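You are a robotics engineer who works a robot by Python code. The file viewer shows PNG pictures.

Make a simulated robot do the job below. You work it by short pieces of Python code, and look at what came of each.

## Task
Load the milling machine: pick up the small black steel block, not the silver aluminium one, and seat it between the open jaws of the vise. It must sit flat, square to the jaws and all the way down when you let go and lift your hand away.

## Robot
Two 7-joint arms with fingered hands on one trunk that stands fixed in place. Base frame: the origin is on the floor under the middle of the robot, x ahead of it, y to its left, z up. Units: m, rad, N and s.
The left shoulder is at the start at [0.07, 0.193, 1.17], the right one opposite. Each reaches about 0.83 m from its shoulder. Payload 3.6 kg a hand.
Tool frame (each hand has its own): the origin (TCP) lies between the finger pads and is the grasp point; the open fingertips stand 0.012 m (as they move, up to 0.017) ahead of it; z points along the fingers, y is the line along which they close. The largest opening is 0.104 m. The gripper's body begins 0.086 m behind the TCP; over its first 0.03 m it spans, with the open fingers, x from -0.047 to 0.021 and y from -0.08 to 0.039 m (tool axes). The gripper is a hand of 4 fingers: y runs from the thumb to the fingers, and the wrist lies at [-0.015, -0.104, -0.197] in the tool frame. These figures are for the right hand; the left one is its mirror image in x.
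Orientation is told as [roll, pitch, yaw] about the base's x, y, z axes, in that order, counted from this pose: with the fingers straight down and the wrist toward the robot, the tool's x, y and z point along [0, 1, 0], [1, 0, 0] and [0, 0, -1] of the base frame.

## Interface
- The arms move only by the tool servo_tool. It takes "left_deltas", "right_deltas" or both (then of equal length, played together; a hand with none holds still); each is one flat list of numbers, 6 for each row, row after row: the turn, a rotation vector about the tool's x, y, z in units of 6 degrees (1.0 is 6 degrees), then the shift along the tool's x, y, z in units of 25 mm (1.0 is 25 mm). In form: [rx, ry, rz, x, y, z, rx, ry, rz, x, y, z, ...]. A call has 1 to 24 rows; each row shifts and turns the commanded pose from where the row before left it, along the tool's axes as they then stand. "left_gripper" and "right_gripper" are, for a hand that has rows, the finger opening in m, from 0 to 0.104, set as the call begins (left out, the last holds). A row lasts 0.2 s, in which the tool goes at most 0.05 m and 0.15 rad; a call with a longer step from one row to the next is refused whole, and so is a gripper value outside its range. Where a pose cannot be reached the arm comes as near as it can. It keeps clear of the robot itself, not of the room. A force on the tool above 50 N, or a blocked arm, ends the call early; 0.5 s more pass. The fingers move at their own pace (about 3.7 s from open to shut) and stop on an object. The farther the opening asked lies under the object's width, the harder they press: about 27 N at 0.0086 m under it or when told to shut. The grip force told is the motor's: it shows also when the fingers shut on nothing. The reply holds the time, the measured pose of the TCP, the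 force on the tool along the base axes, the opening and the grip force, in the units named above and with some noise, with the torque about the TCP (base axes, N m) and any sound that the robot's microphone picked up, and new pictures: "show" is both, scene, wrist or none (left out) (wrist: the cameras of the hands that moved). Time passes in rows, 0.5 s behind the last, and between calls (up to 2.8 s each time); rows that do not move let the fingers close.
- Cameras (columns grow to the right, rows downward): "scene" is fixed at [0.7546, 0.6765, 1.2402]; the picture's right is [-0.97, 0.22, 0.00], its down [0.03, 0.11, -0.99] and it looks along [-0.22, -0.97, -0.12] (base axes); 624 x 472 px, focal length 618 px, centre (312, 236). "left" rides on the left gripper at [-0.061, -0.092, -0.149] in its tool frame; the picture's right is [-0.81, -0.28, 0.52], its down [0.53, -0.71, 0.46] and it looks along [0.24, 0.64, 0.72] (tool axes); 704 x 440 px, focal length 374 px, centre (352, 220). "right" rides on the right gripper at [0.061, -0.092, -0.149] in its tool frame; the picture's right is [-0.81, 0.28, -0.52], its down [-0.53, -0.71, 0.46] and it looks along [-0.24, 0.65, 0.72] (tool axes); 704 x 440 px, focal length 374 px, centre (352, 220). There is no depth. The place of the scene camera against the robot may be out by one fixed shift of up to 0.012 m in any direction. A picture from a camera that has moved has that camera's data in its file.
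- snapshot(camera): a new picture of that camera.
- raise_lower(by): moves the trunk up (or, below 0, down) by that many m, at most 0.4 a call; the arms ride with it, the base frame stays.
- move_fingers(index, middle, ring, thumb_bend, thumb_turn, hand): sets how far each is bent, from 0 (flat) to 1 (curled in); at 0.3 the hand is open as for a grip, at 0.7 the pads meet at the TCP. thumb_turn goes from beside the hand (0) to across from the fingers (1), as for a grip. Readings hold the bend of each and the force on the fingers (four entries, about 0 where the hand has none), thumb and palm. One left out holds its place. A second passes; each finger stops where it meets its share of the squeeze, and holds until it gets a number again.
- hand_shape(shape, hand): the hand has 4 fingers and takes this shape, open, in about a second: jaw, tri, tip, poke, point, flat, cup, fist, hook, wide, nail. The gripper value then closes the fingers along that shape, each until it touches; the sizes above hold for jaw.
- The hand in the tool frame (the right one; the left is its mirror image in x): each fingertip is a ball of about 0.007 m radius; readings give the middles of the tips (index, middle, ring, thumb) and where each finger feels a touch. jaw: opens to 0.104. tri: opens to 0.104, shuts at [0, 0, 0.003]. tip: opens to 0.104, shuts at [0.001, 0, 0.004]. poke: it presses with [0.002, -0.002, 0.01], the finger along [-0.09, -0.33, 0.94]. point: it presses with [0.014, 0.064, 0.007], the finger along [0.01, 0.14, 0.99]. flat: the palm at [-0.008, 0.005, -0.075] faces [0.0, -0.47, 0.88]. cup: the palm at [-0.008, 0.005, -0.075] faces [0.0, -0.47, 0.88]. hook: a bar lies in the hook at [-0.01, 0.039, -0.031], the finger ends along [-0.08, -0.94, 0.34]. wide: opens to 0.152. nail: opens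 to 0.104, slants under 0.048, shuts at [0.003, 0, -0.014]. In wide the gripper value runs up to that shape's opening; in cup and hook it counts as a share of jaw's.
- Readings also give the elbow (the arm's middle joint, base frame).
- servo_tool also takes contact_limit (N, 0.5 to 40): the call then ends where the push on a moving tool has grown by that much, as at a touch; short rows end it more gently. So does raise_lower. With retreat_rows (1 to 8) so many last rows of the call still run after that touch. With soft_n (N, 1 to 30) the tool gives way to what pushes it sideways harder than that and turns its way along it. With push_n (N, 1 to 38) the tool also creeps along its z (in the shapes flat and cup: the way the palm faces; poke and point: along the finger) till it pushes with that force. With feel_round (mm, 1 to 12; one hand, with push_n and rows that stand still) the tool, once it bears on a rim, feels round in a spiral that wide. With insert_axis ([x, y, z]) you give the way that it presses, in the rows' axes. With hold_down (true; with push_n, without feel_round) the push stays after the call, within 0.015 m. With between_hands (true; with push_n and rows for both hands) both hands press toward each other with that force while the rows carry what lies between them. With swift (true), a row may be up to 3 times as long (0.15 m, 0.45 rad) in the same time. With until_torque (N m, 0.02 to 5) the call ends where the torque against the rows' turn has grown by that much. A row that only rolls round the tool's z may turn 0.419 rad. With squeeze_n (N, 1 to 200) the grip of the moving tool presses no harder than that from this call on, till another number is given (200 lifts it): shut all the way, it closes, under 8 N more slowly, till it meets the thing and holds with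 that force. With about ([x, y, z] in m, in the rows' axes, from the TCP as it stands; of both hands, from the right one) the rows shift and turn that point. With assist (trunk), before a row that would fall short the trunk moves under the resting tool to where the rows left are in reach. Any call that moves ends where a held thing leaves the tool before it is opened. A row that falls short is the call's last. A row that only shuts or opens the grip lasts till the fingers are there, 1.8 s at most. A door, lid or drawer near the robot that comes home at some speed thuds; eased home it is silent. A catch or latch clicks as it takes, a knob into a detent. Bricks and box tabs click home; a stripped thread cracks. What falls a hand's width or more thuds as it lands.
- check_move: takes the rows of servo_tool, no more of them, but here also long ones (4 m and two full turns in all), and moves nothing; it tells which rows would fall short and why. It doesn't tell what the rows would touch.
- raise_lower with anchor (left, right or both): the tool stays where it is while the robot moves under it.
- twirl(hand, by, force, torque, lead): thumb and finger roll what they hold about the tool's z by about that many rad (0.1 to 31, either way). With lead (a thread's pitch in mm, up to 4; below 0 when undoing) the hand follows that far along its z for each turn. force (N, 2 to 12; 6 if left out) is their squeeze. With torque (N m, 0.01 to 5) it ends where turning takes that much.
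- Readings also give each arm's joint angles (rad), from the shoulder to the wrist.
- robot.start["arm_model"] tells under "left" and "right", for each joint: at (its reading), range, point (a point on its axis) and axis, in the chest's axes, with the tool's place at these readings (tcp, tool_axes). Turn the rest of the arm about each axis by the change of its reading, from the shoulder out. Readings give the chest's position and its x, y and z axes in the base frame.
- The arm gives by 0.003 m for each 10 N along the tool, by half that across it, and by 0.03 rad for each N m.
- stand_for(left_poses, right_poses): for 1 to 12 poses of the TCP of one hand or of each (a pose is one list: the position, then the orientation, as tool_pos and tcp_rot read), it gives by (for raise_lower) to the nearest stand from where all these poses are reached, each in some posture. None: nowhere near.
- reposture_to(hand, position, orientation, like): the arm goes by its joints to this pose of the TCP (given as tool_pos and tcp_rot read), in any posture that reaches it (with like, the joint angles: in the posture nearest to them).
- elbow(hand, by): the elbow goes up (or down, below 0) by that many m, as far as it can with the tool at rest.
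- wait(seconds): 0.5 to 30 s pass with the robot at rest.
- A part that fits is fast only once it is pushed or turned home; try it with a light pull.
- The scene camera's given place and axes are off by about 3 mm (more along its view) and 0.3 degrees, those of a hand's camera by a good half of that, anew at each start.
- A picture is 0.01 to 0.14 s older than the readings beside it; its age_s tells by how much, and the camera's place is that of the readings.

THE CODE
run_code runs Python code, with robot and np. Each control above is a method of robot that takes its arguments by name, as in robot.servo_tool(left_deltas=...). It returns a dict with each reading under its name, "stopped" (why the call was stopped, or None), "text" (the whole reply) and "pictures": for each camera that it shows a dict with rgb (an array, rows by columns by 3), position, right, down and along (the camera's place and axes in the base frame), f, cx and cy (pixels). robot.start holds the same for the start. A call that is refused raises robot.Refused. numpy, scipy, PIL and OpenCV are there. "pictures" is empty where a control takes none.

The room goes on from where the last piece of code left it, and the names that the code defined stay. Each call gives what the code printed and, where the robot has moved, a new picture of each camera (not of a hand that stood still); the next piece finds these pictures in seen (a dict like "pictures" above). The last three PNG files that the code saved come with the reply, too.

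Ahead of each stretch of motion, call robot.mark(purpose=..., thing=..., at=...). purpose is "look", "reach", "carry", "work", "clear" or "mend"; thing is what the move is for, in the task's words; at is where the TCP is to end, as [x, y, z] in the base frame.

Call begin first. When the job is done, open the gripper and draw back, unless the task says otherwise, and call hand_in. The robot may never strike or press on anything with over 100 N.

Request:
begin()

```text
The code runs in /workdir/runs/start0.
t: 0.0
left_tool_pos: [0.4726, 0.1286, 1.217]
left_tcp_rot: [-0.001, 0.0, 0.0]
left_ft_force: [0.1, -0.3, -0.8]
left_moment: [-0.01, -0.01, -0.01]
left_width: 0.1037
left_gripper_force: 0.3
left_shape: jaw
left_bend: [0.3, 0.3, 0.3, 0.3, 0.97]
left_finger forces: [0.0, 0.0, 0.0, 0.0, 0.0, 0.0]
left_fingertips: [[-0.006, 0.0582, 0.002], [0.0106, 0.0588, 0.0037], [0.0287, 0.0597, -0.0002], [-0.0004, -0.0589, 0.0018]]
left_joint angles: [2.243, 0.661, -0.923, 1.934, 1.33, -2.011, 1.1]
left_elbow: [0.3252, 0.3656, 1.2324]
right_tool_pos: [0.3627, -0.2129, 1.2608]
right_tcp_rot: [0.001, -0.001, -0.003]
right_ft_force: [0.6, -0.1, 0.5]
right_moment: [-0.04, 0.01, -0.02]
right_width: 0.1037
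right_gripper_force: 0.1
right_shape: jaw
right_bend: [0.3, 0.3, 0.3, 0.3, 0.97]
right_finger forces: [0.1, 0.0, 0.0, 0.1, 0.0, 0.1]
right_fingertips: [[0.0064, 0.0575, 0.0031], [-0.0113, 0.0594, 0.0045], [-0.0282, 0.0588, 0.0001], [0.0003, -0.0594, 0.0023]]
right_joint angles: [0.52, 2.168, 0.827, 2.115, -1.101, 1.424, -2.229]
right_elbow: [0.084, -0.4371, 1.3631]
trunk travel left (down, up): [-0.403, 0.133]
chest position: [0.0528, 0.0011, 1.1785]
chest axes: [[0.8827, -0.0002, -0.4699], [0.0002, 1.0, 0.0], [0.4699, -0.0001, 0.8827]]
at 0 s; pictures: scene, right, left
```

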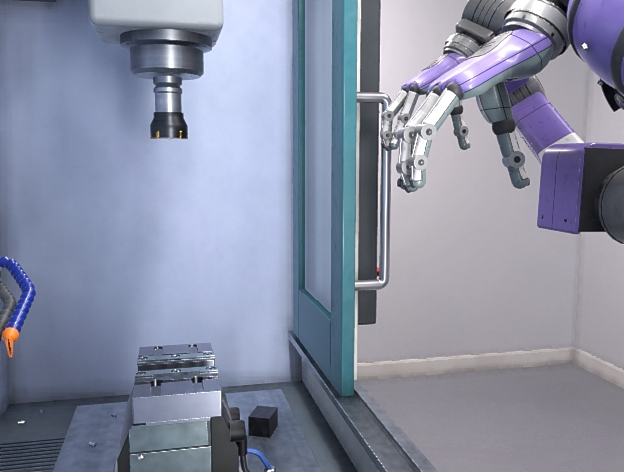

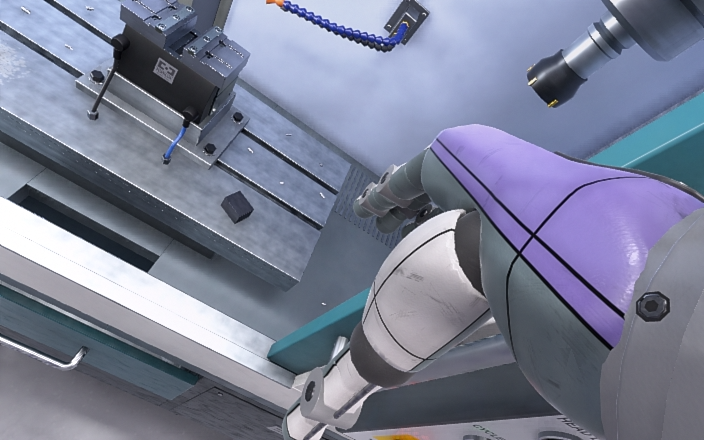

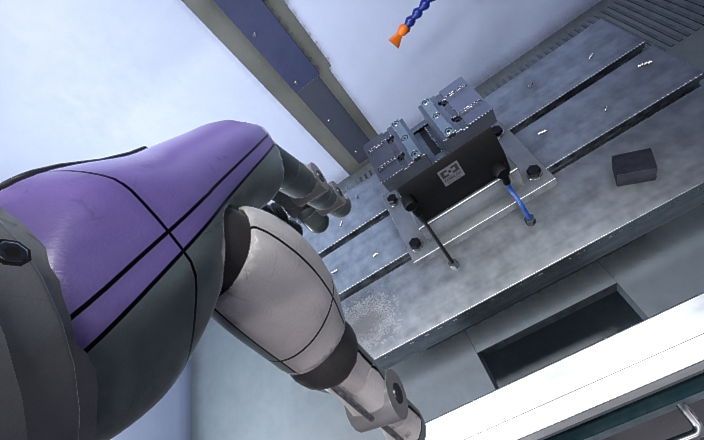

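```python
import numpy as np, cv2, json
from PIL import Image
S=robot.start
print(S.keys())
for k,p in S['pictures'].items():
    print(k,{a:(b if a!='rgb' else b.shape) for a,b in p.items()})
print(json.dumps(S['arm_model'],default=lambda o:o.tolist()))
def crop(p,box,s,name,grid=None):
    im=p['rgb'] if isinstance(p,dict) else p
    x0,y0,x1,y1=box
    c=cv2.resize(np.ascontiguousarray(im[y0:y1,x0:x1]),None,fx=s,fy=s,interpolation=cv2.INTER_CUBIC)
    if grid:
        for x in range((x0//grid+1)*grid,x1,grid):
            X=int((x-x0+0.5)*s); cv2.line(c,(X,0),(X,8),(255,255,0),1); cv2.putText(c,str(x),(X-12,20),0,0.4,(255,255,0),1)
        for y in range((y0//grid+1)*grid,y1,grid):
            Y=int((y-y0+0.5)*s); cv2.line(c,(0,Y),(8,Y),(255,255,0),1); cv2.putText(c,str(y),(10,Y+4),0,0.4,(255,255,0),1)
    if name: Image.fromarray(c).save(name)
    return c
P0=S['pictures']
crop(P0['scene'],(100,320,300,472),5,'a.png',10)
crop(P0['left'],(350,60,570,280),5,'b.png',10)
crop(P0['right'],(70,0,290,230),5,'c.png',10)
```

```text
dict_keys(['stopped', 'text', 't', 'left_tool_pos', 'left_tcp_rot', 'left_ft_force', 'left_moment', 'left_width', 'left_gripper_force', 'left_shape', 'left_bend', 'left_finger forces', 'left_fingertips', 'left_joint angles', 'left_elbow', 'right_tool_pos', 'right_tcp_rot', 'right_ft_force', 'right_moment', 'right_width', 'right_gripper_force', 'right_shape', 'right_bend', 'right_finger forces', 'right_fingertips', 'right_joint angles', 'right_elbow', 'trunk travel left (down, up)', 'chest position', 'chest axes', 'pictures', 'arm_model'])
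scene {'position': array([0.7546, 0.6765, 1.2402]), 'right': array([-0.9744,  0.2249,  0.    ]), 'down': array([ 0.0264,  0.1142, -0.9931]), 'along': array([-0.2234, -0.9677, -0.1172]), 'f': 618.4, 'cx': 312.0, 'cy': 236.0, 'age_s': 0.039, 'rgb': (472, 624, 3)}
right {'position': array([ 0.2693, -0.1508,  1.41  ]), 'right': array([ 0.2742, -0.8109,  0.5169]), 'down': array([-0.7137, -0.5318, -0.4557]), 'along': array([ 0.6444, -0.244 , -0.7247]), 'f': 373.7, 'cx': 352.0, 'cy': 220.0, 'age_s': 0.016, 'rgb': (440, 704, 3)}
left {'position': array([0.3821, 0.0694, 1.3679]), 'right': array([-0.2763, -0.8102, -0.5169]), 'down': array([-0.7135,  0.5332, -0.4545]), 'along': array([ 0.6439,  0.2432, -0.7254]), 'f': 373.7, 'cx': 352.0, 'cy': 220.0, 'age_s': 0.023, 'rgb': (440, 704, 3)}
{"left": {"at": [2.2424, 0.66148, -0.92293, 1.93417, 1.33081, -2.0101, 1.10008], "range": [[-1.15192, 2.96706], [-0.40143, 2.56563], [-2.56563, 2.56563], [0.03491, 2.51327], [-2.86234, 2.86234], [-2.00713, 2.00713], [-3.00197, 3.00197]], "point": [[0.02, 0.1246, 0.0], [0.02, 0.1926, 0.0], [0.0778, 0.2501, 0.046], [0.213, 0.3659, 0.1759], [0.2103, 0.3018, 0.2482], [0.1687, 0.1439, 0.3562], [0.2186, 0.1438, 0.333]], "axis": [[0.0, -1.0, 0.0], [-0.6222, 0.0, 0.7828], [-0.6178, -0.6142, -0.491], [0.7863, -0.4763, -0.3935], [0.2123, 0.8065, -0.5519], [-0.3766, -0.4536, -0.8077], [-0.9064, 0.0004, 0.4224]], "slides": [false, false, false, false, false, false, false], "tcp": [0.3536, 0.1288, 0.2312], "tool_axes": [[0.0003, 1.0, -0.0003], [0.8829, -0.0001, 0.4696], [0.4696, -0.0004, -0.8829]]}, "right": {"at": [0.52028, 2.1684, 0.82676, 2.11482, -1.10078, 1.42332, -2.22861], "range": [[-1.15192, 2.96706], [-0.40143, 2.56563], [-2.56563, 2.56563], [0.03491, 2.51327], [-2.86234, 2.86234], [-2.00713, 2.00713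], [-3.00197, 3.00197]], "point": [[0.02, -0.1246, 0.0], [0.02, -0.1926, 0.0], [-0.0062, -0.27, 0.0457], [-0.059, -0.4385, 0.1775], [-0.0258, -0.3808, 0.2476], [0.0504, -0.2276, 0.343], [0.1002, -0.2276, 0.3198]], "axis": [[0.0, -1.0, 0.0], [-0.8676, 0.0, -0.4972], [-0.2798, -0.8267, 0.4882], [-0.9167, 0.3811, 0.12], [0.3889, 0.7821, 0.4869], [-0.3334, 0.6121, -0.717], [0.9067, -0.0004, -0.4219]], "slides": [false, false, false, false, false, false, false], "tcp": [0.2353, -0.2126, 0.218], "tool_axes": [[0.0007, 1.0, 0.0007], [0.8825, -0.001, 0.4702], [0.4702, 0.0003, -0.8825]]}}
at 0 s; pictures: a.png, b.png, c.png
```

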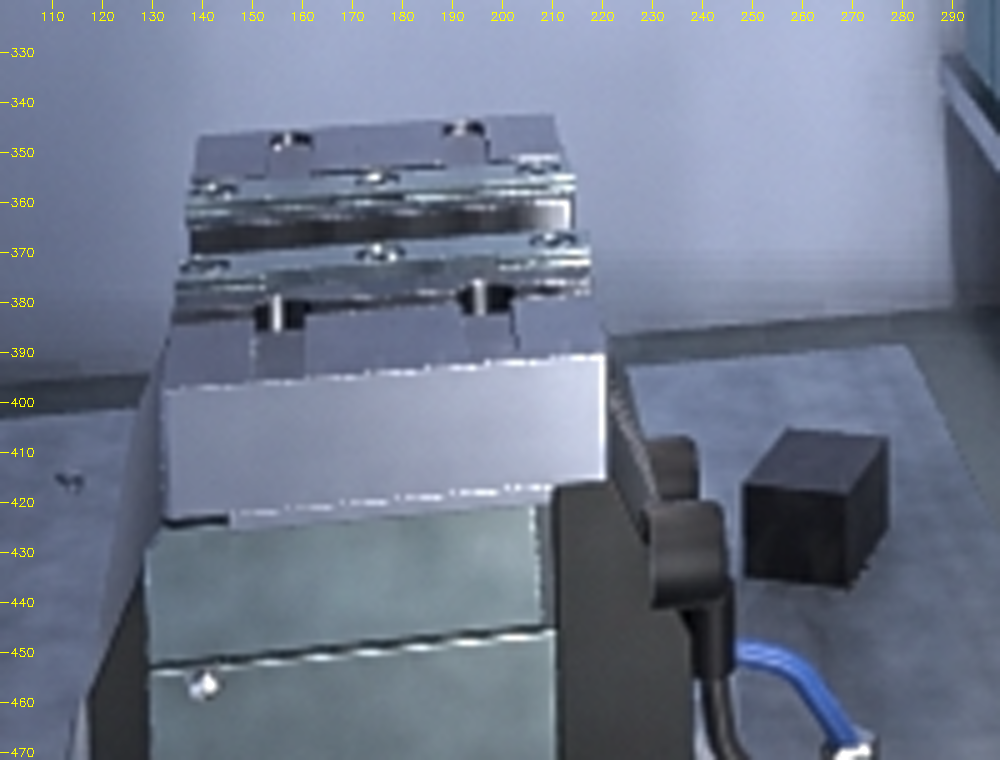

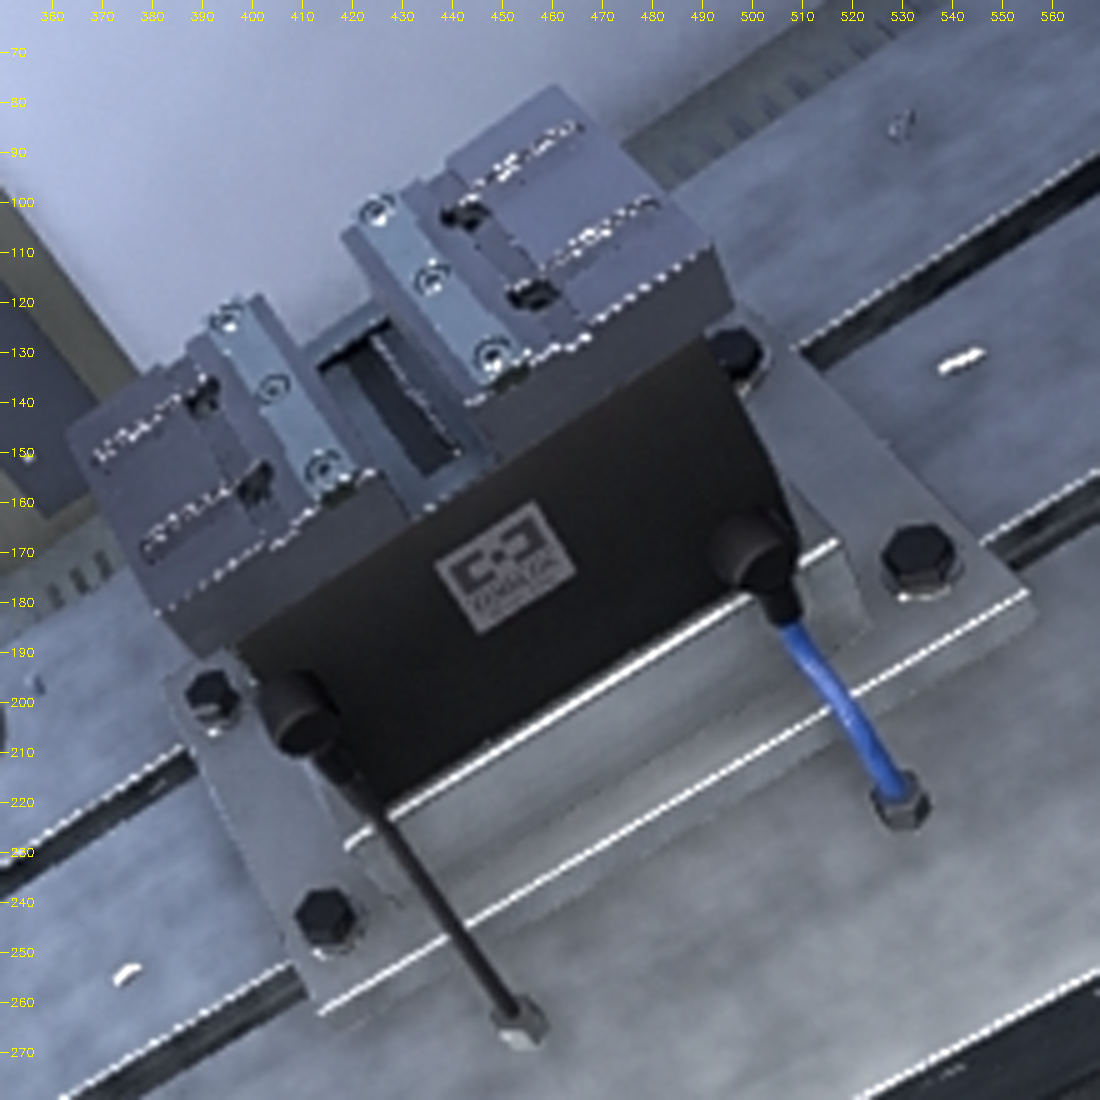

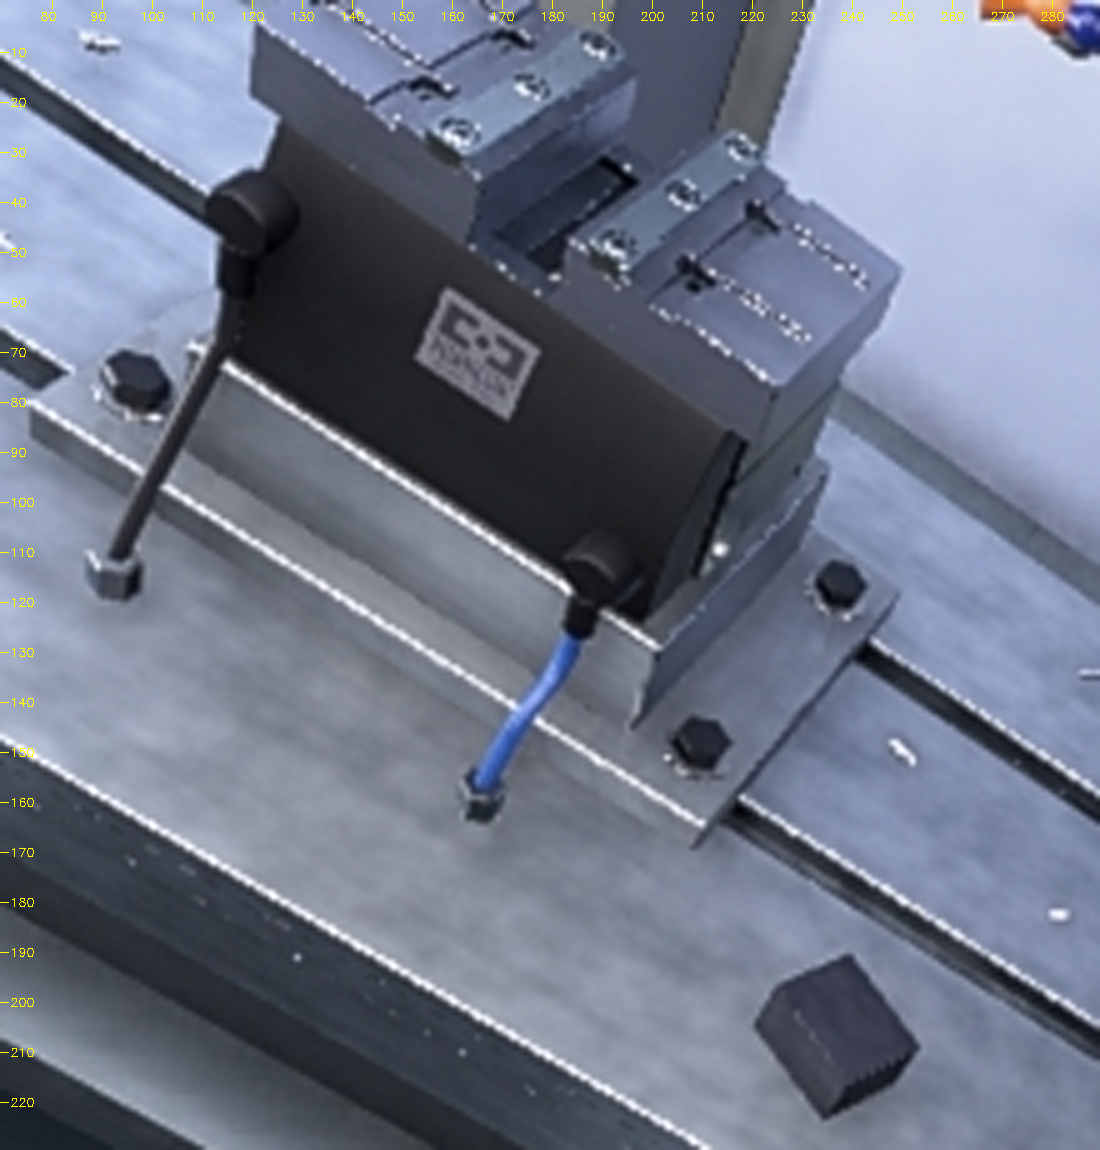

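```python
def snap(cam,n=6):
    ps=[robot.snapshot(camera=cam)['pictures'][cam] for i in range(n)]
    p=dict(ps[0]); p['rgb']=np.clip(np.mean([q['rgb'].astype(float) for q in ps],0)+0.5,0,255).astype(np.uint8)
    for k in ['position','right','down','along']:
        p[k]=np.mean([q[k] for q in ps],0)
    p['sd']=np.std([q['position'] for q in ps],0), np.std([q['along'] for q in ps],0)
    return p
A={c:snap(c,8) for c in ['scene','left','right']}
for c in A: print(c,A[c]['position'],A[c]['along'],A[c]['sd'])
def gam(p,g=0.6):
    im=p['rgb'] if isinstance(p,dict) else p
    return (255*(im/255.)**g).astype(np.uint8)
crop(gam(A['scene']),(235,395,295,450),16,'a.png',5)
crop(gam(A['left']),(603,138,668,198),16,'b.png',5)
crop(gam(A['right']),(208,180,268,235),16,'c.png',5)
```

```text
scene [0.7546 0.6765 1.2402] [-0.2234 -0.9677 -0.1172] (array([0., 0., 0.]), array([2.77555756e-17, 1.11022302e-16, 1.38777878e-17]))
left [0.3821 0.0694 1.3679] [ 0.6439  0.2432 -0.7254] (array([5.55111512e-17, 0.00000000e+00, 2.22044605e-16]), array([0.00000000e+00, 2.77555756e-17, 0.00000000e+00]))
right [ 0.2693 -0.1508  1.41  ] [ 0.6444 -0.244  -0.7247] (array([5.55111512e-17, 2.77555756e-17, 0.00000000e+00]), array([0.00000000e+00, 0.00000000e+00, 1.11022302e-16]))
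at 0 s; pictures: a.png, b.png, c.png
```

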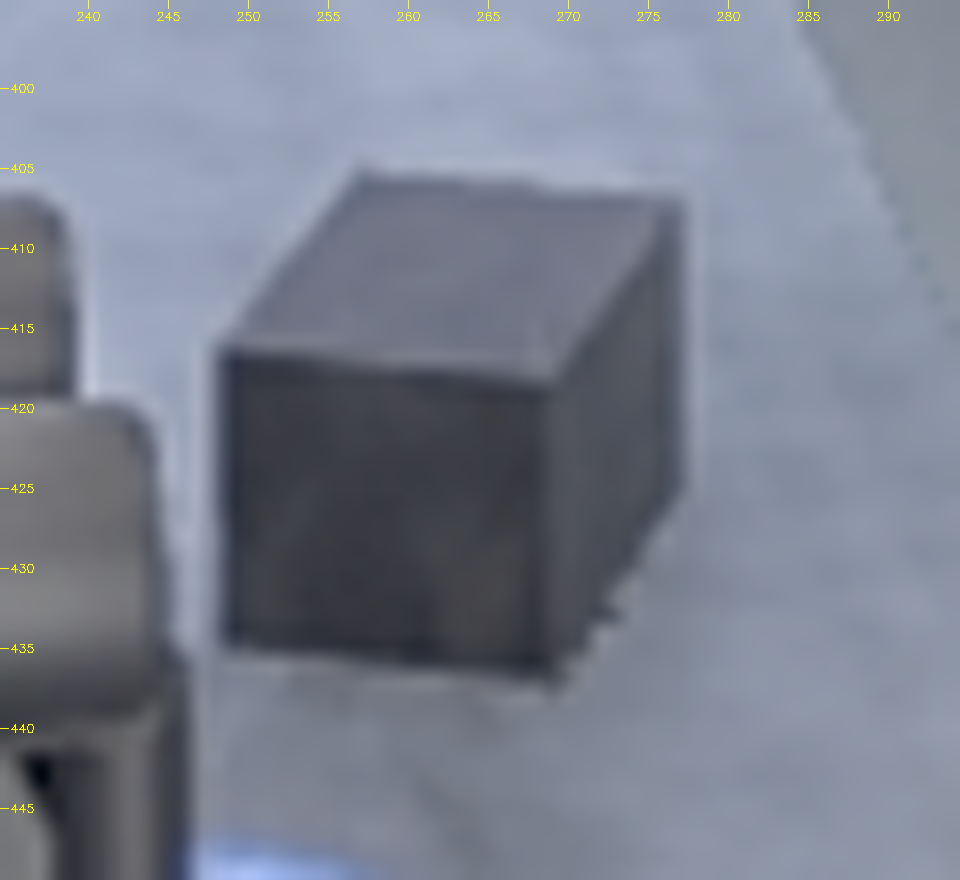

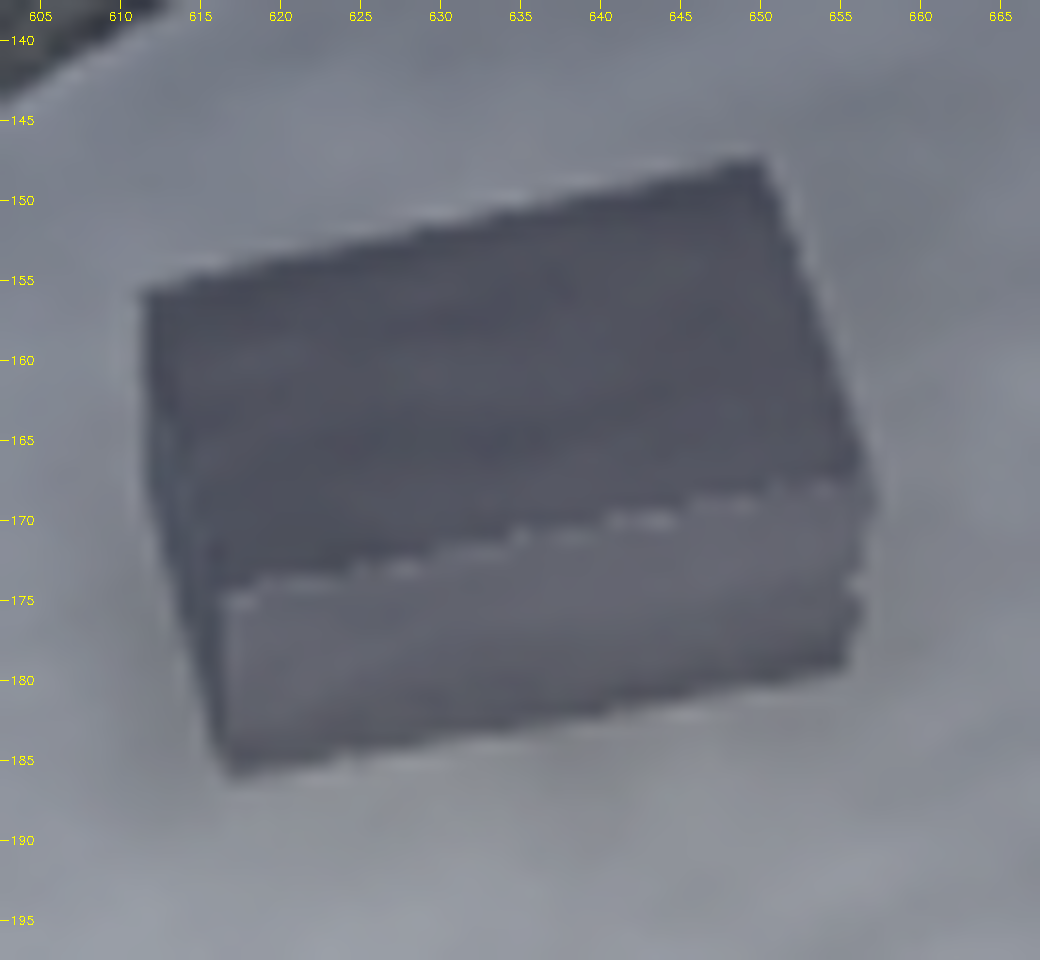

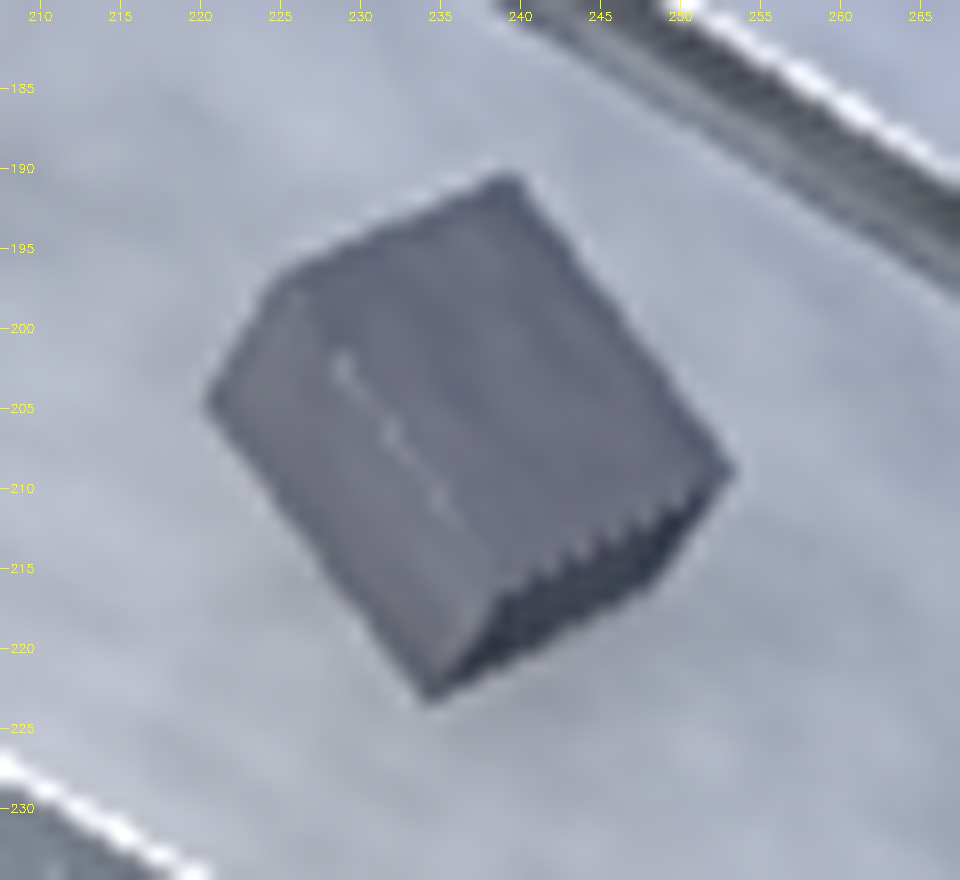

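```python
from scipy.optimize import least_squares
from scipy.spatial.transform import Rotation as Rot
def camR(p):
    M=np.array([p['right'],p['down'],p['along']]).T
    u,s,vt=np.linalg.svd(M); return u@vt
def ray(p,uv):
    d=camR(p)@np.array([(uv[0]-p['cx'])/p['f'],(uv[1]-p['cy'])/p['f'],1]); return d/np.linalg.norm(d)
def proj(p,X):
    q=(np.atleast_2d(X)-p['position'])@camR(p)
    r=np.c_[p['cx']+p['f']*q[:,0]/q[:,2],p['cy']+p['f']*q[:,1]/q[:,2]]
    return r[0] if np.ndim(X)==1 else r
def tri(obs):
    M=np.zeros((3,3));b=np.zeros(3)
    for p,uv in obs:
        d=ray(p,uv);Q=np.eye(3)-np.outer(d,d);M+=Q;b+=Q@p['position']
    X=np.linalg.solve(M,b)
    return X,[np.round(proj(p,X)-uv,1) for p,uv in obs]
def onz(p,uv,z,ax=2):
    d=ray(p,uv);return p['position']+d*(z-p['position'][ax])/d[ax]
def U(x0,y0,s): return lambda X,Y:np.array([x0+X/s,y0+Y/s])
us,ul,ur=U(235,395,16),U(603,138,16),U(208,180,16)
bobs={'scene':{(1,-1,1):us(358,170),(-1,-1,1):us(686,200),(1,1,1):us(216,345),(-1,1,1):us(553,383),(1,1,-1):us(222,648),(-1,1,-1):us(556,682),(-1,-1,-1):us(686,487)},
'left':{(1,1,1):ul(139,289),(1,-1,1):ul(766,153),(-1,-1,1):ul(873,478),(-1,1,1):ul(222,598),(-1,1,-1):ul(225,783),(-1,-1,-1):ul(846,668),(1,1,-1):ul(146,490)},
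'right':{(1,1,1):ur(513,168),(1,-1,1):ur(738,468),(-1,-1,1):ur(500,590),(-1,1,1):ur(283,272),(-1,1,-1):ur(203,402),(-1,-1,-1):ur(428,708),(1,-1,-1):ur(655,590)}}
np.set_printoptions(precision=4,suppress=True,linewidth=150)
def corner(q,k): return q[:3]+Rot.from_euler('z',q[3]).apply(np.array(k)*q[4:7]/2)
for cams in [['left','right'],['left','right','scene']]:
    f=lambda q:np.concatenate([proj(A[c],corner(q,k))-uv for c in cams for k,uv in bobs[c].items()])
    r=least_squares(f,[0.65,-0.17,0.85,-0.4,0.03,0.045,0.03]);print(cams,r.x,np.degrees(r.x[3]),np.std(r.fun))
    print(r.fun.reshape(-1,2).T.round(1))
crop(gam(A['scene'],.8),(125,335,230,430),10,'a.png',5)
crop(gam(A['left'],.7),(380,88,470,175),12,'b.png',5)
crop(gam(A['right'],.7),(145,0,235,75),12,'c.png',5)
```

```text
['left', 'right'] [ 0.6322 -0.1372  0.8743 -0.4595  0.0297  0.0398  0.0276] -26.330039011045887 0.6595453615225976
[[ 0.3  0.3  0.2  0.3  0.1  0.2  0.1  0.9  0.9  1.3  0.3  0.8  0.7  0.8]
 [ 0.8  1.3  0.7  0.6  0.6  1.2  0.3 -0.8 -0.5 -1.1 -0.8 -0.6 -0.7 -0.4]]
['left', 'right', 'scene'] [ 0.6313 -0.1367  0.8815 -0.4665  0.0298  0.0395  0.0265] -26.728815826683423 2.1245515499609797
[[ 0.5  0.7  0.6  0.4  0.2  0.6  0.3  1.7  1.7  1.8  0.9  1.5  1.4  1.7  3.5  3.1  3.1  3.   3.   3.   3.2]
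 [-1.7 -1.2 -1.5 -1.7 -1.9 -1.3 -2.5 -2.6 -2.3 -2.9 -2.7 -2.7 -2.7 -2.4  2.5  2.6  2.7  2.5  2.4  2.6  2.7]]
at 0 s; pictures: a.png, b.png, c.png
```

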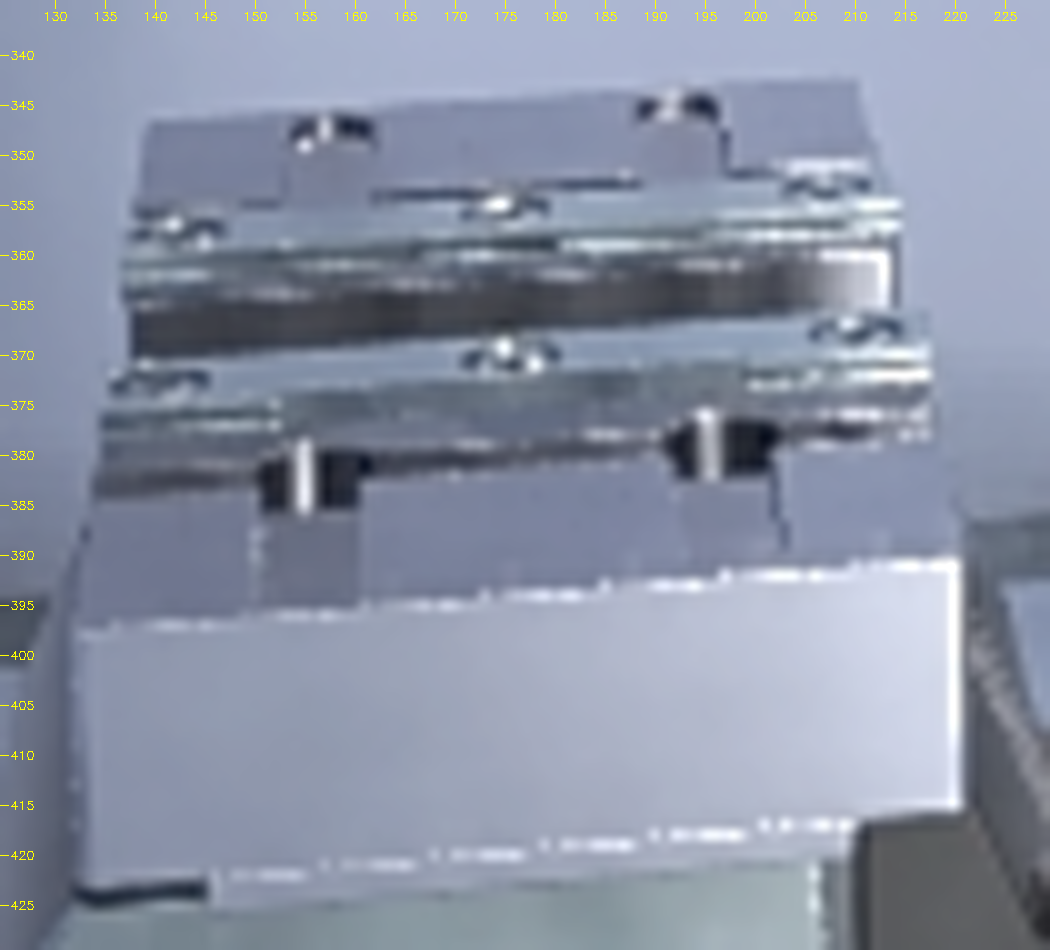

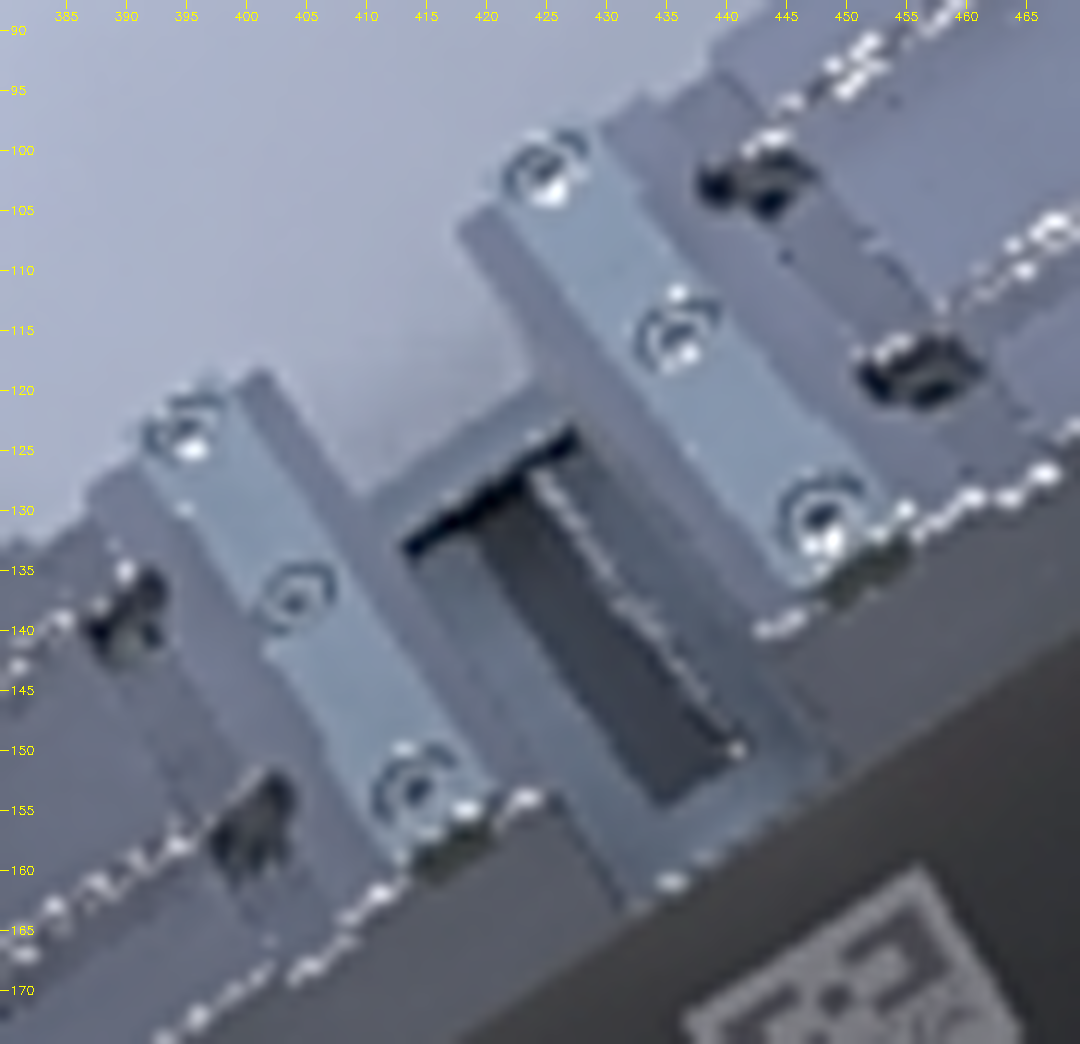

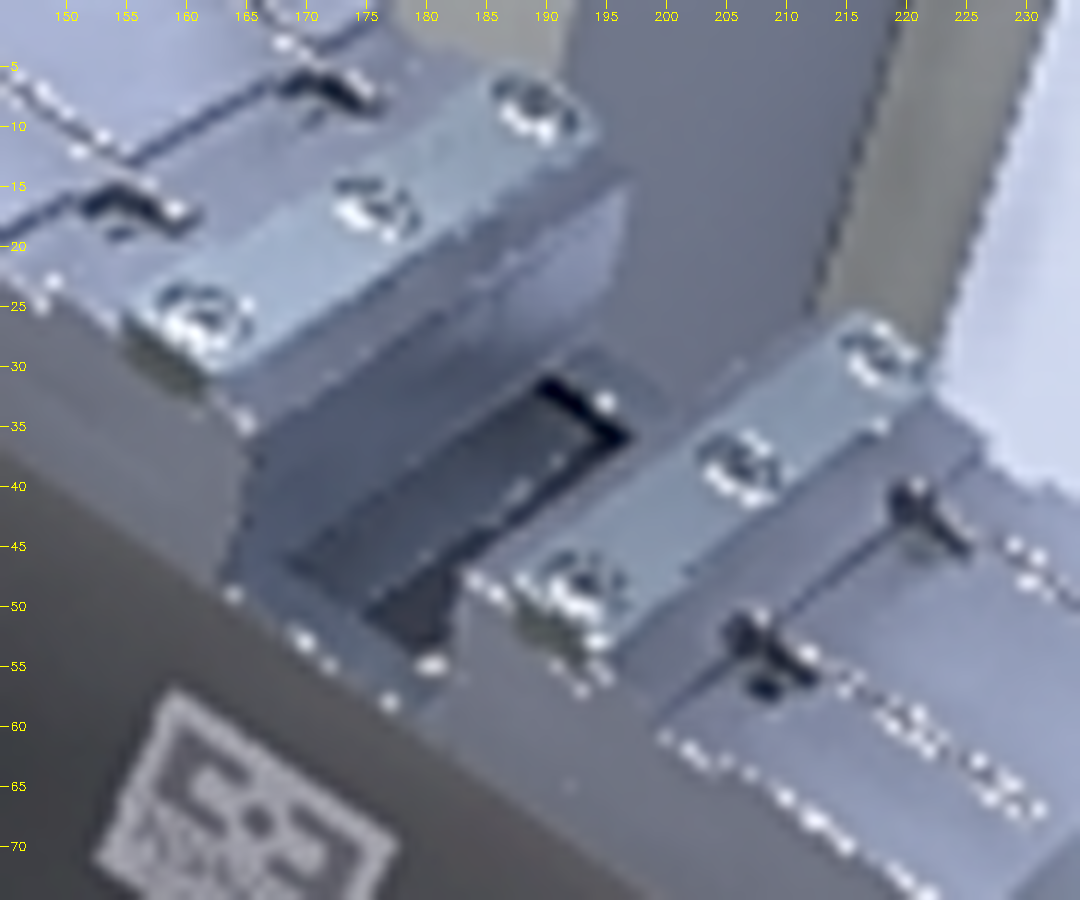

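```python
us,ul,ur=U(125,335,10),U(380,88,12),U(145,0,12)
V={
'sL_far':dict(left=ul(186,430),right=ur(537,108),scene=us(160,380)),
'sL_mid':dict(left=ul(296,601),right=ur(376,207),scene=us(510,356)),
'sL_near':dict(left=ul(417,792),right=ur(203,317),scene=us(855,328)),
'sR_far':dict(left=ul(546,172),right=ur(880,354),scene=us(178,230)),
'sR_mid':dict(left=ul(677,335),right=ur(741,466),scene=us(505,206)),
'sR_near':dict(left=ul(822,517),right=ur(585,585),scene=us(826,184)),
'ledgeL_near':dict(left=ul(552,788),right=ur(258,440)),
'ledgeL_far':dict(left=ul(266,366),right=ur(630,175)),
'ledgeR_near':dict(left=ul(757,634),right=ur(465,575),scene=us(900,252)),
'ledgeR_far':dict(left=ul(455,228),scene=us(125,305)),
'botL_near':dict(left=ul(625,910),right=ur(222,585)),
'botR_near':dict(left=ul(840,775),right=ur(412,718)),
'label_tr':dict(left=ul(920,864),right=ur(400,845)),
'label_tl':dict(left=ul(682,1018),right=ur(172,688)),
}
for k,o in V.items():
    if 'right' in o:
        X,e=tri([(A[c],uv) for c,uv in o.items() if c!='scene']);print(k,X,e, (proj(A['scene'],X)-o['scene']) if 'scene' in o else '')
```

```text
sL_far [0.7853 0.0756 1.0272] [array([0.4, 0.9]), array([ 0.6, -0.7])] [ 0.7379 11.2568]
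sL_mid [0.7509 0.0756 1.0275] [array([0.4, 1.1]), array([ 0.7, -0.7])] [ 2.04   10.4944]
sL_near [0.7172 0.0757 1.027 ] [array([0.4, 1.1]), array([ 0.7, -0.7])] [ 2.2702 11.1908]
sR_far [0.784  0.028  1.0286] [array([0.4, 0.9]), array([ 0.6, -0.7])] [2.1232 9.0279]
sR_mid [0.7507 0.0278 1.0279] [array([0.4, 1. ]), array([ 0.7, -0.7])] [2.0005 9.6855]
sR_near [0.7162 0.0278 1.028 ] [array([0.4, 1.1]), array([ 0.7, -0.7])] [2.9474 9.444 ]
ledgeL_near [0.7114 0.0643 1.022 ] [array([0.5, 1.2]), array([ 0.9, -0.8])] 
ledgeL_far [0.7888 0.0644 1.0249] [array([0.5, 1. ]), array([ 0.7, -0.8])] 
ledgeR_near [0.7124 0.0391 1.0225] [array([0.5, 1.4]), array([ 0.9, -0.9])] [-0.0334 10.8093]
botL_near [0.7107 0.0648 1.0009] [array([0.4, 1.2]), array([ 0.9, -0.8])] 
botR_near [0.7077 0.0392 1.0033] [array([0.4, 1.2]), array([ 0.8, -0.8])] 
label_tr [0.7064 0.0366 0.986 ] [array([0.4, 1.1]), array([ 0.8, -0.7])] 
label_tl [0.7059 0.0659 0.9867] [array([0.4, 1.1]), array([ 0.8, -0.7])]
at 0 s; pictures: none, as the robot has not moved
```

```python
def ortho(p,z,xr,yr,res=0.0001,g=0.7,tick=0.005):
    xs=np.arange(xr[1],xr[0],-res);ys=np.arange(yr[1],yr[0],-res)
    Y,X=np.meshgrid(ys,xs)
    uv=proj(p,np.c_[X.ravel(),Y.ravel(),np.full(X.size,z)])-0.5
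    im=cv2.remap(gam(p,g),uv[:,0].reshape(X.shape).astype(np.float32),uv[:,1].reshape(X.shape).astype(np.float32),cv2.INTER_CUBIC)
    for y in np.arange(np.ceil(yr[0]/tick)*tick,yr[1],tick):
        c=int(round((yr[1]-y)/res));cv2.line(im,(c,0),(c,10),(255,255,0),1);cv2.putText(im,'%d'%round(y*1000),(c-10,22),0,0.4,(255,255,0),1)
    for x in np.arange(np.ceil(xr[0]/tick)*tick,xr[1],tick):
        c=int(round((xr[1]-x)/res));cv2.line(im,(0,c),(10,c),(255,255,0),1);cv2.putText(im,'%d'%round(x*1000),(12,c+4),0,0.4,(255,255,0),1)
    return im
Image.fromarray(np.hstack([ortho(A[c],1.0275,(0.70,0.80),(0.01,0.095)) for c in ['left','right']])).save('a.png')
print('mill',tri([(A['scene'],(169,137)),(A['right'],(543,92))]))
print('nozzle',tri([(A['scene'],(11,357)),(A['left'],(394,44))]))
print('door bottom',tri([(A['scene'],(341,396)),(A['right'],(268,356))]))
print('handle low',tri([(A['scene'],(356,285)),(A['right'],(385,367))]))
crop(A['right'],(0,0,704,440),2,'b.png',50)
crop(A['left'],(0,0,704,440),2,'c.png',50)
B=[0.632,-0.137,0.88];Vv=[0.75,0.052,1.042]
for h in ['left','right']:
    for yb,yv in [(-26.4,-90),(-26.4,90),(63.6,0),(-116.4,-180),(-116.4,0),(153.6,90)]:
        out=[]
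        for poses in ([B+[0,0,np.radians(yb)]],[Vv+[0,0,np.radians(yv)]],[B+[0,0,np.radians(yb)],Vv+[0,0,np.radians(yv)],[0.75,0.052,1.10,0,0,np.radians(yv)]]):
            r=robot.stand_for(**{h+'_poses':poses}); out.append(r.get('by'))
        print(h,yb,yv,out)
print(r)
```

```text
mill (array([ 0.7501, -0.372 ,  1.2754]), [array([1.5, 4.3]), array([ 4.8, -5. ])])
nozzle (array([0.9161, 0.0138, 1.0458]), [array([-0.8, -1.2]), array([0.4, 0.9])])
door bottom (array([ 0.4654, -0.302 ,  0.8386]), [array([7.1, 3.3]), array([ 7., -6.])])
handle low (array([ 0.4354, -0.3807,  1.0253]), [array([-3.5, -2.5]), array([-5. ,  4.4])])
left -26.4 -90 [-0.2, None, None]
left -26.4 90 [-0.2, None, None]
left 63.6 0 [None, None, None]
left -116.4 -180 [None, None, None]
left -116.4 0 [None, None, None]
left 153.6 90 [None, None, None]
right -26.4 -90 [0.0, None, None]
right -26.4 90 [0.0, None, None]
right 63.6 0 [-0.2, None, None]
right -116.4 -180 [None, None, None]
right -116.4 0 [None, None, None]
right 153.6 90 [None, None, None]
{'stopped': None, 'text': 'by: None', 'by': None, 'pictures': {}}
at 0 s; pictures: scene, a.png, b.png, c.png
```

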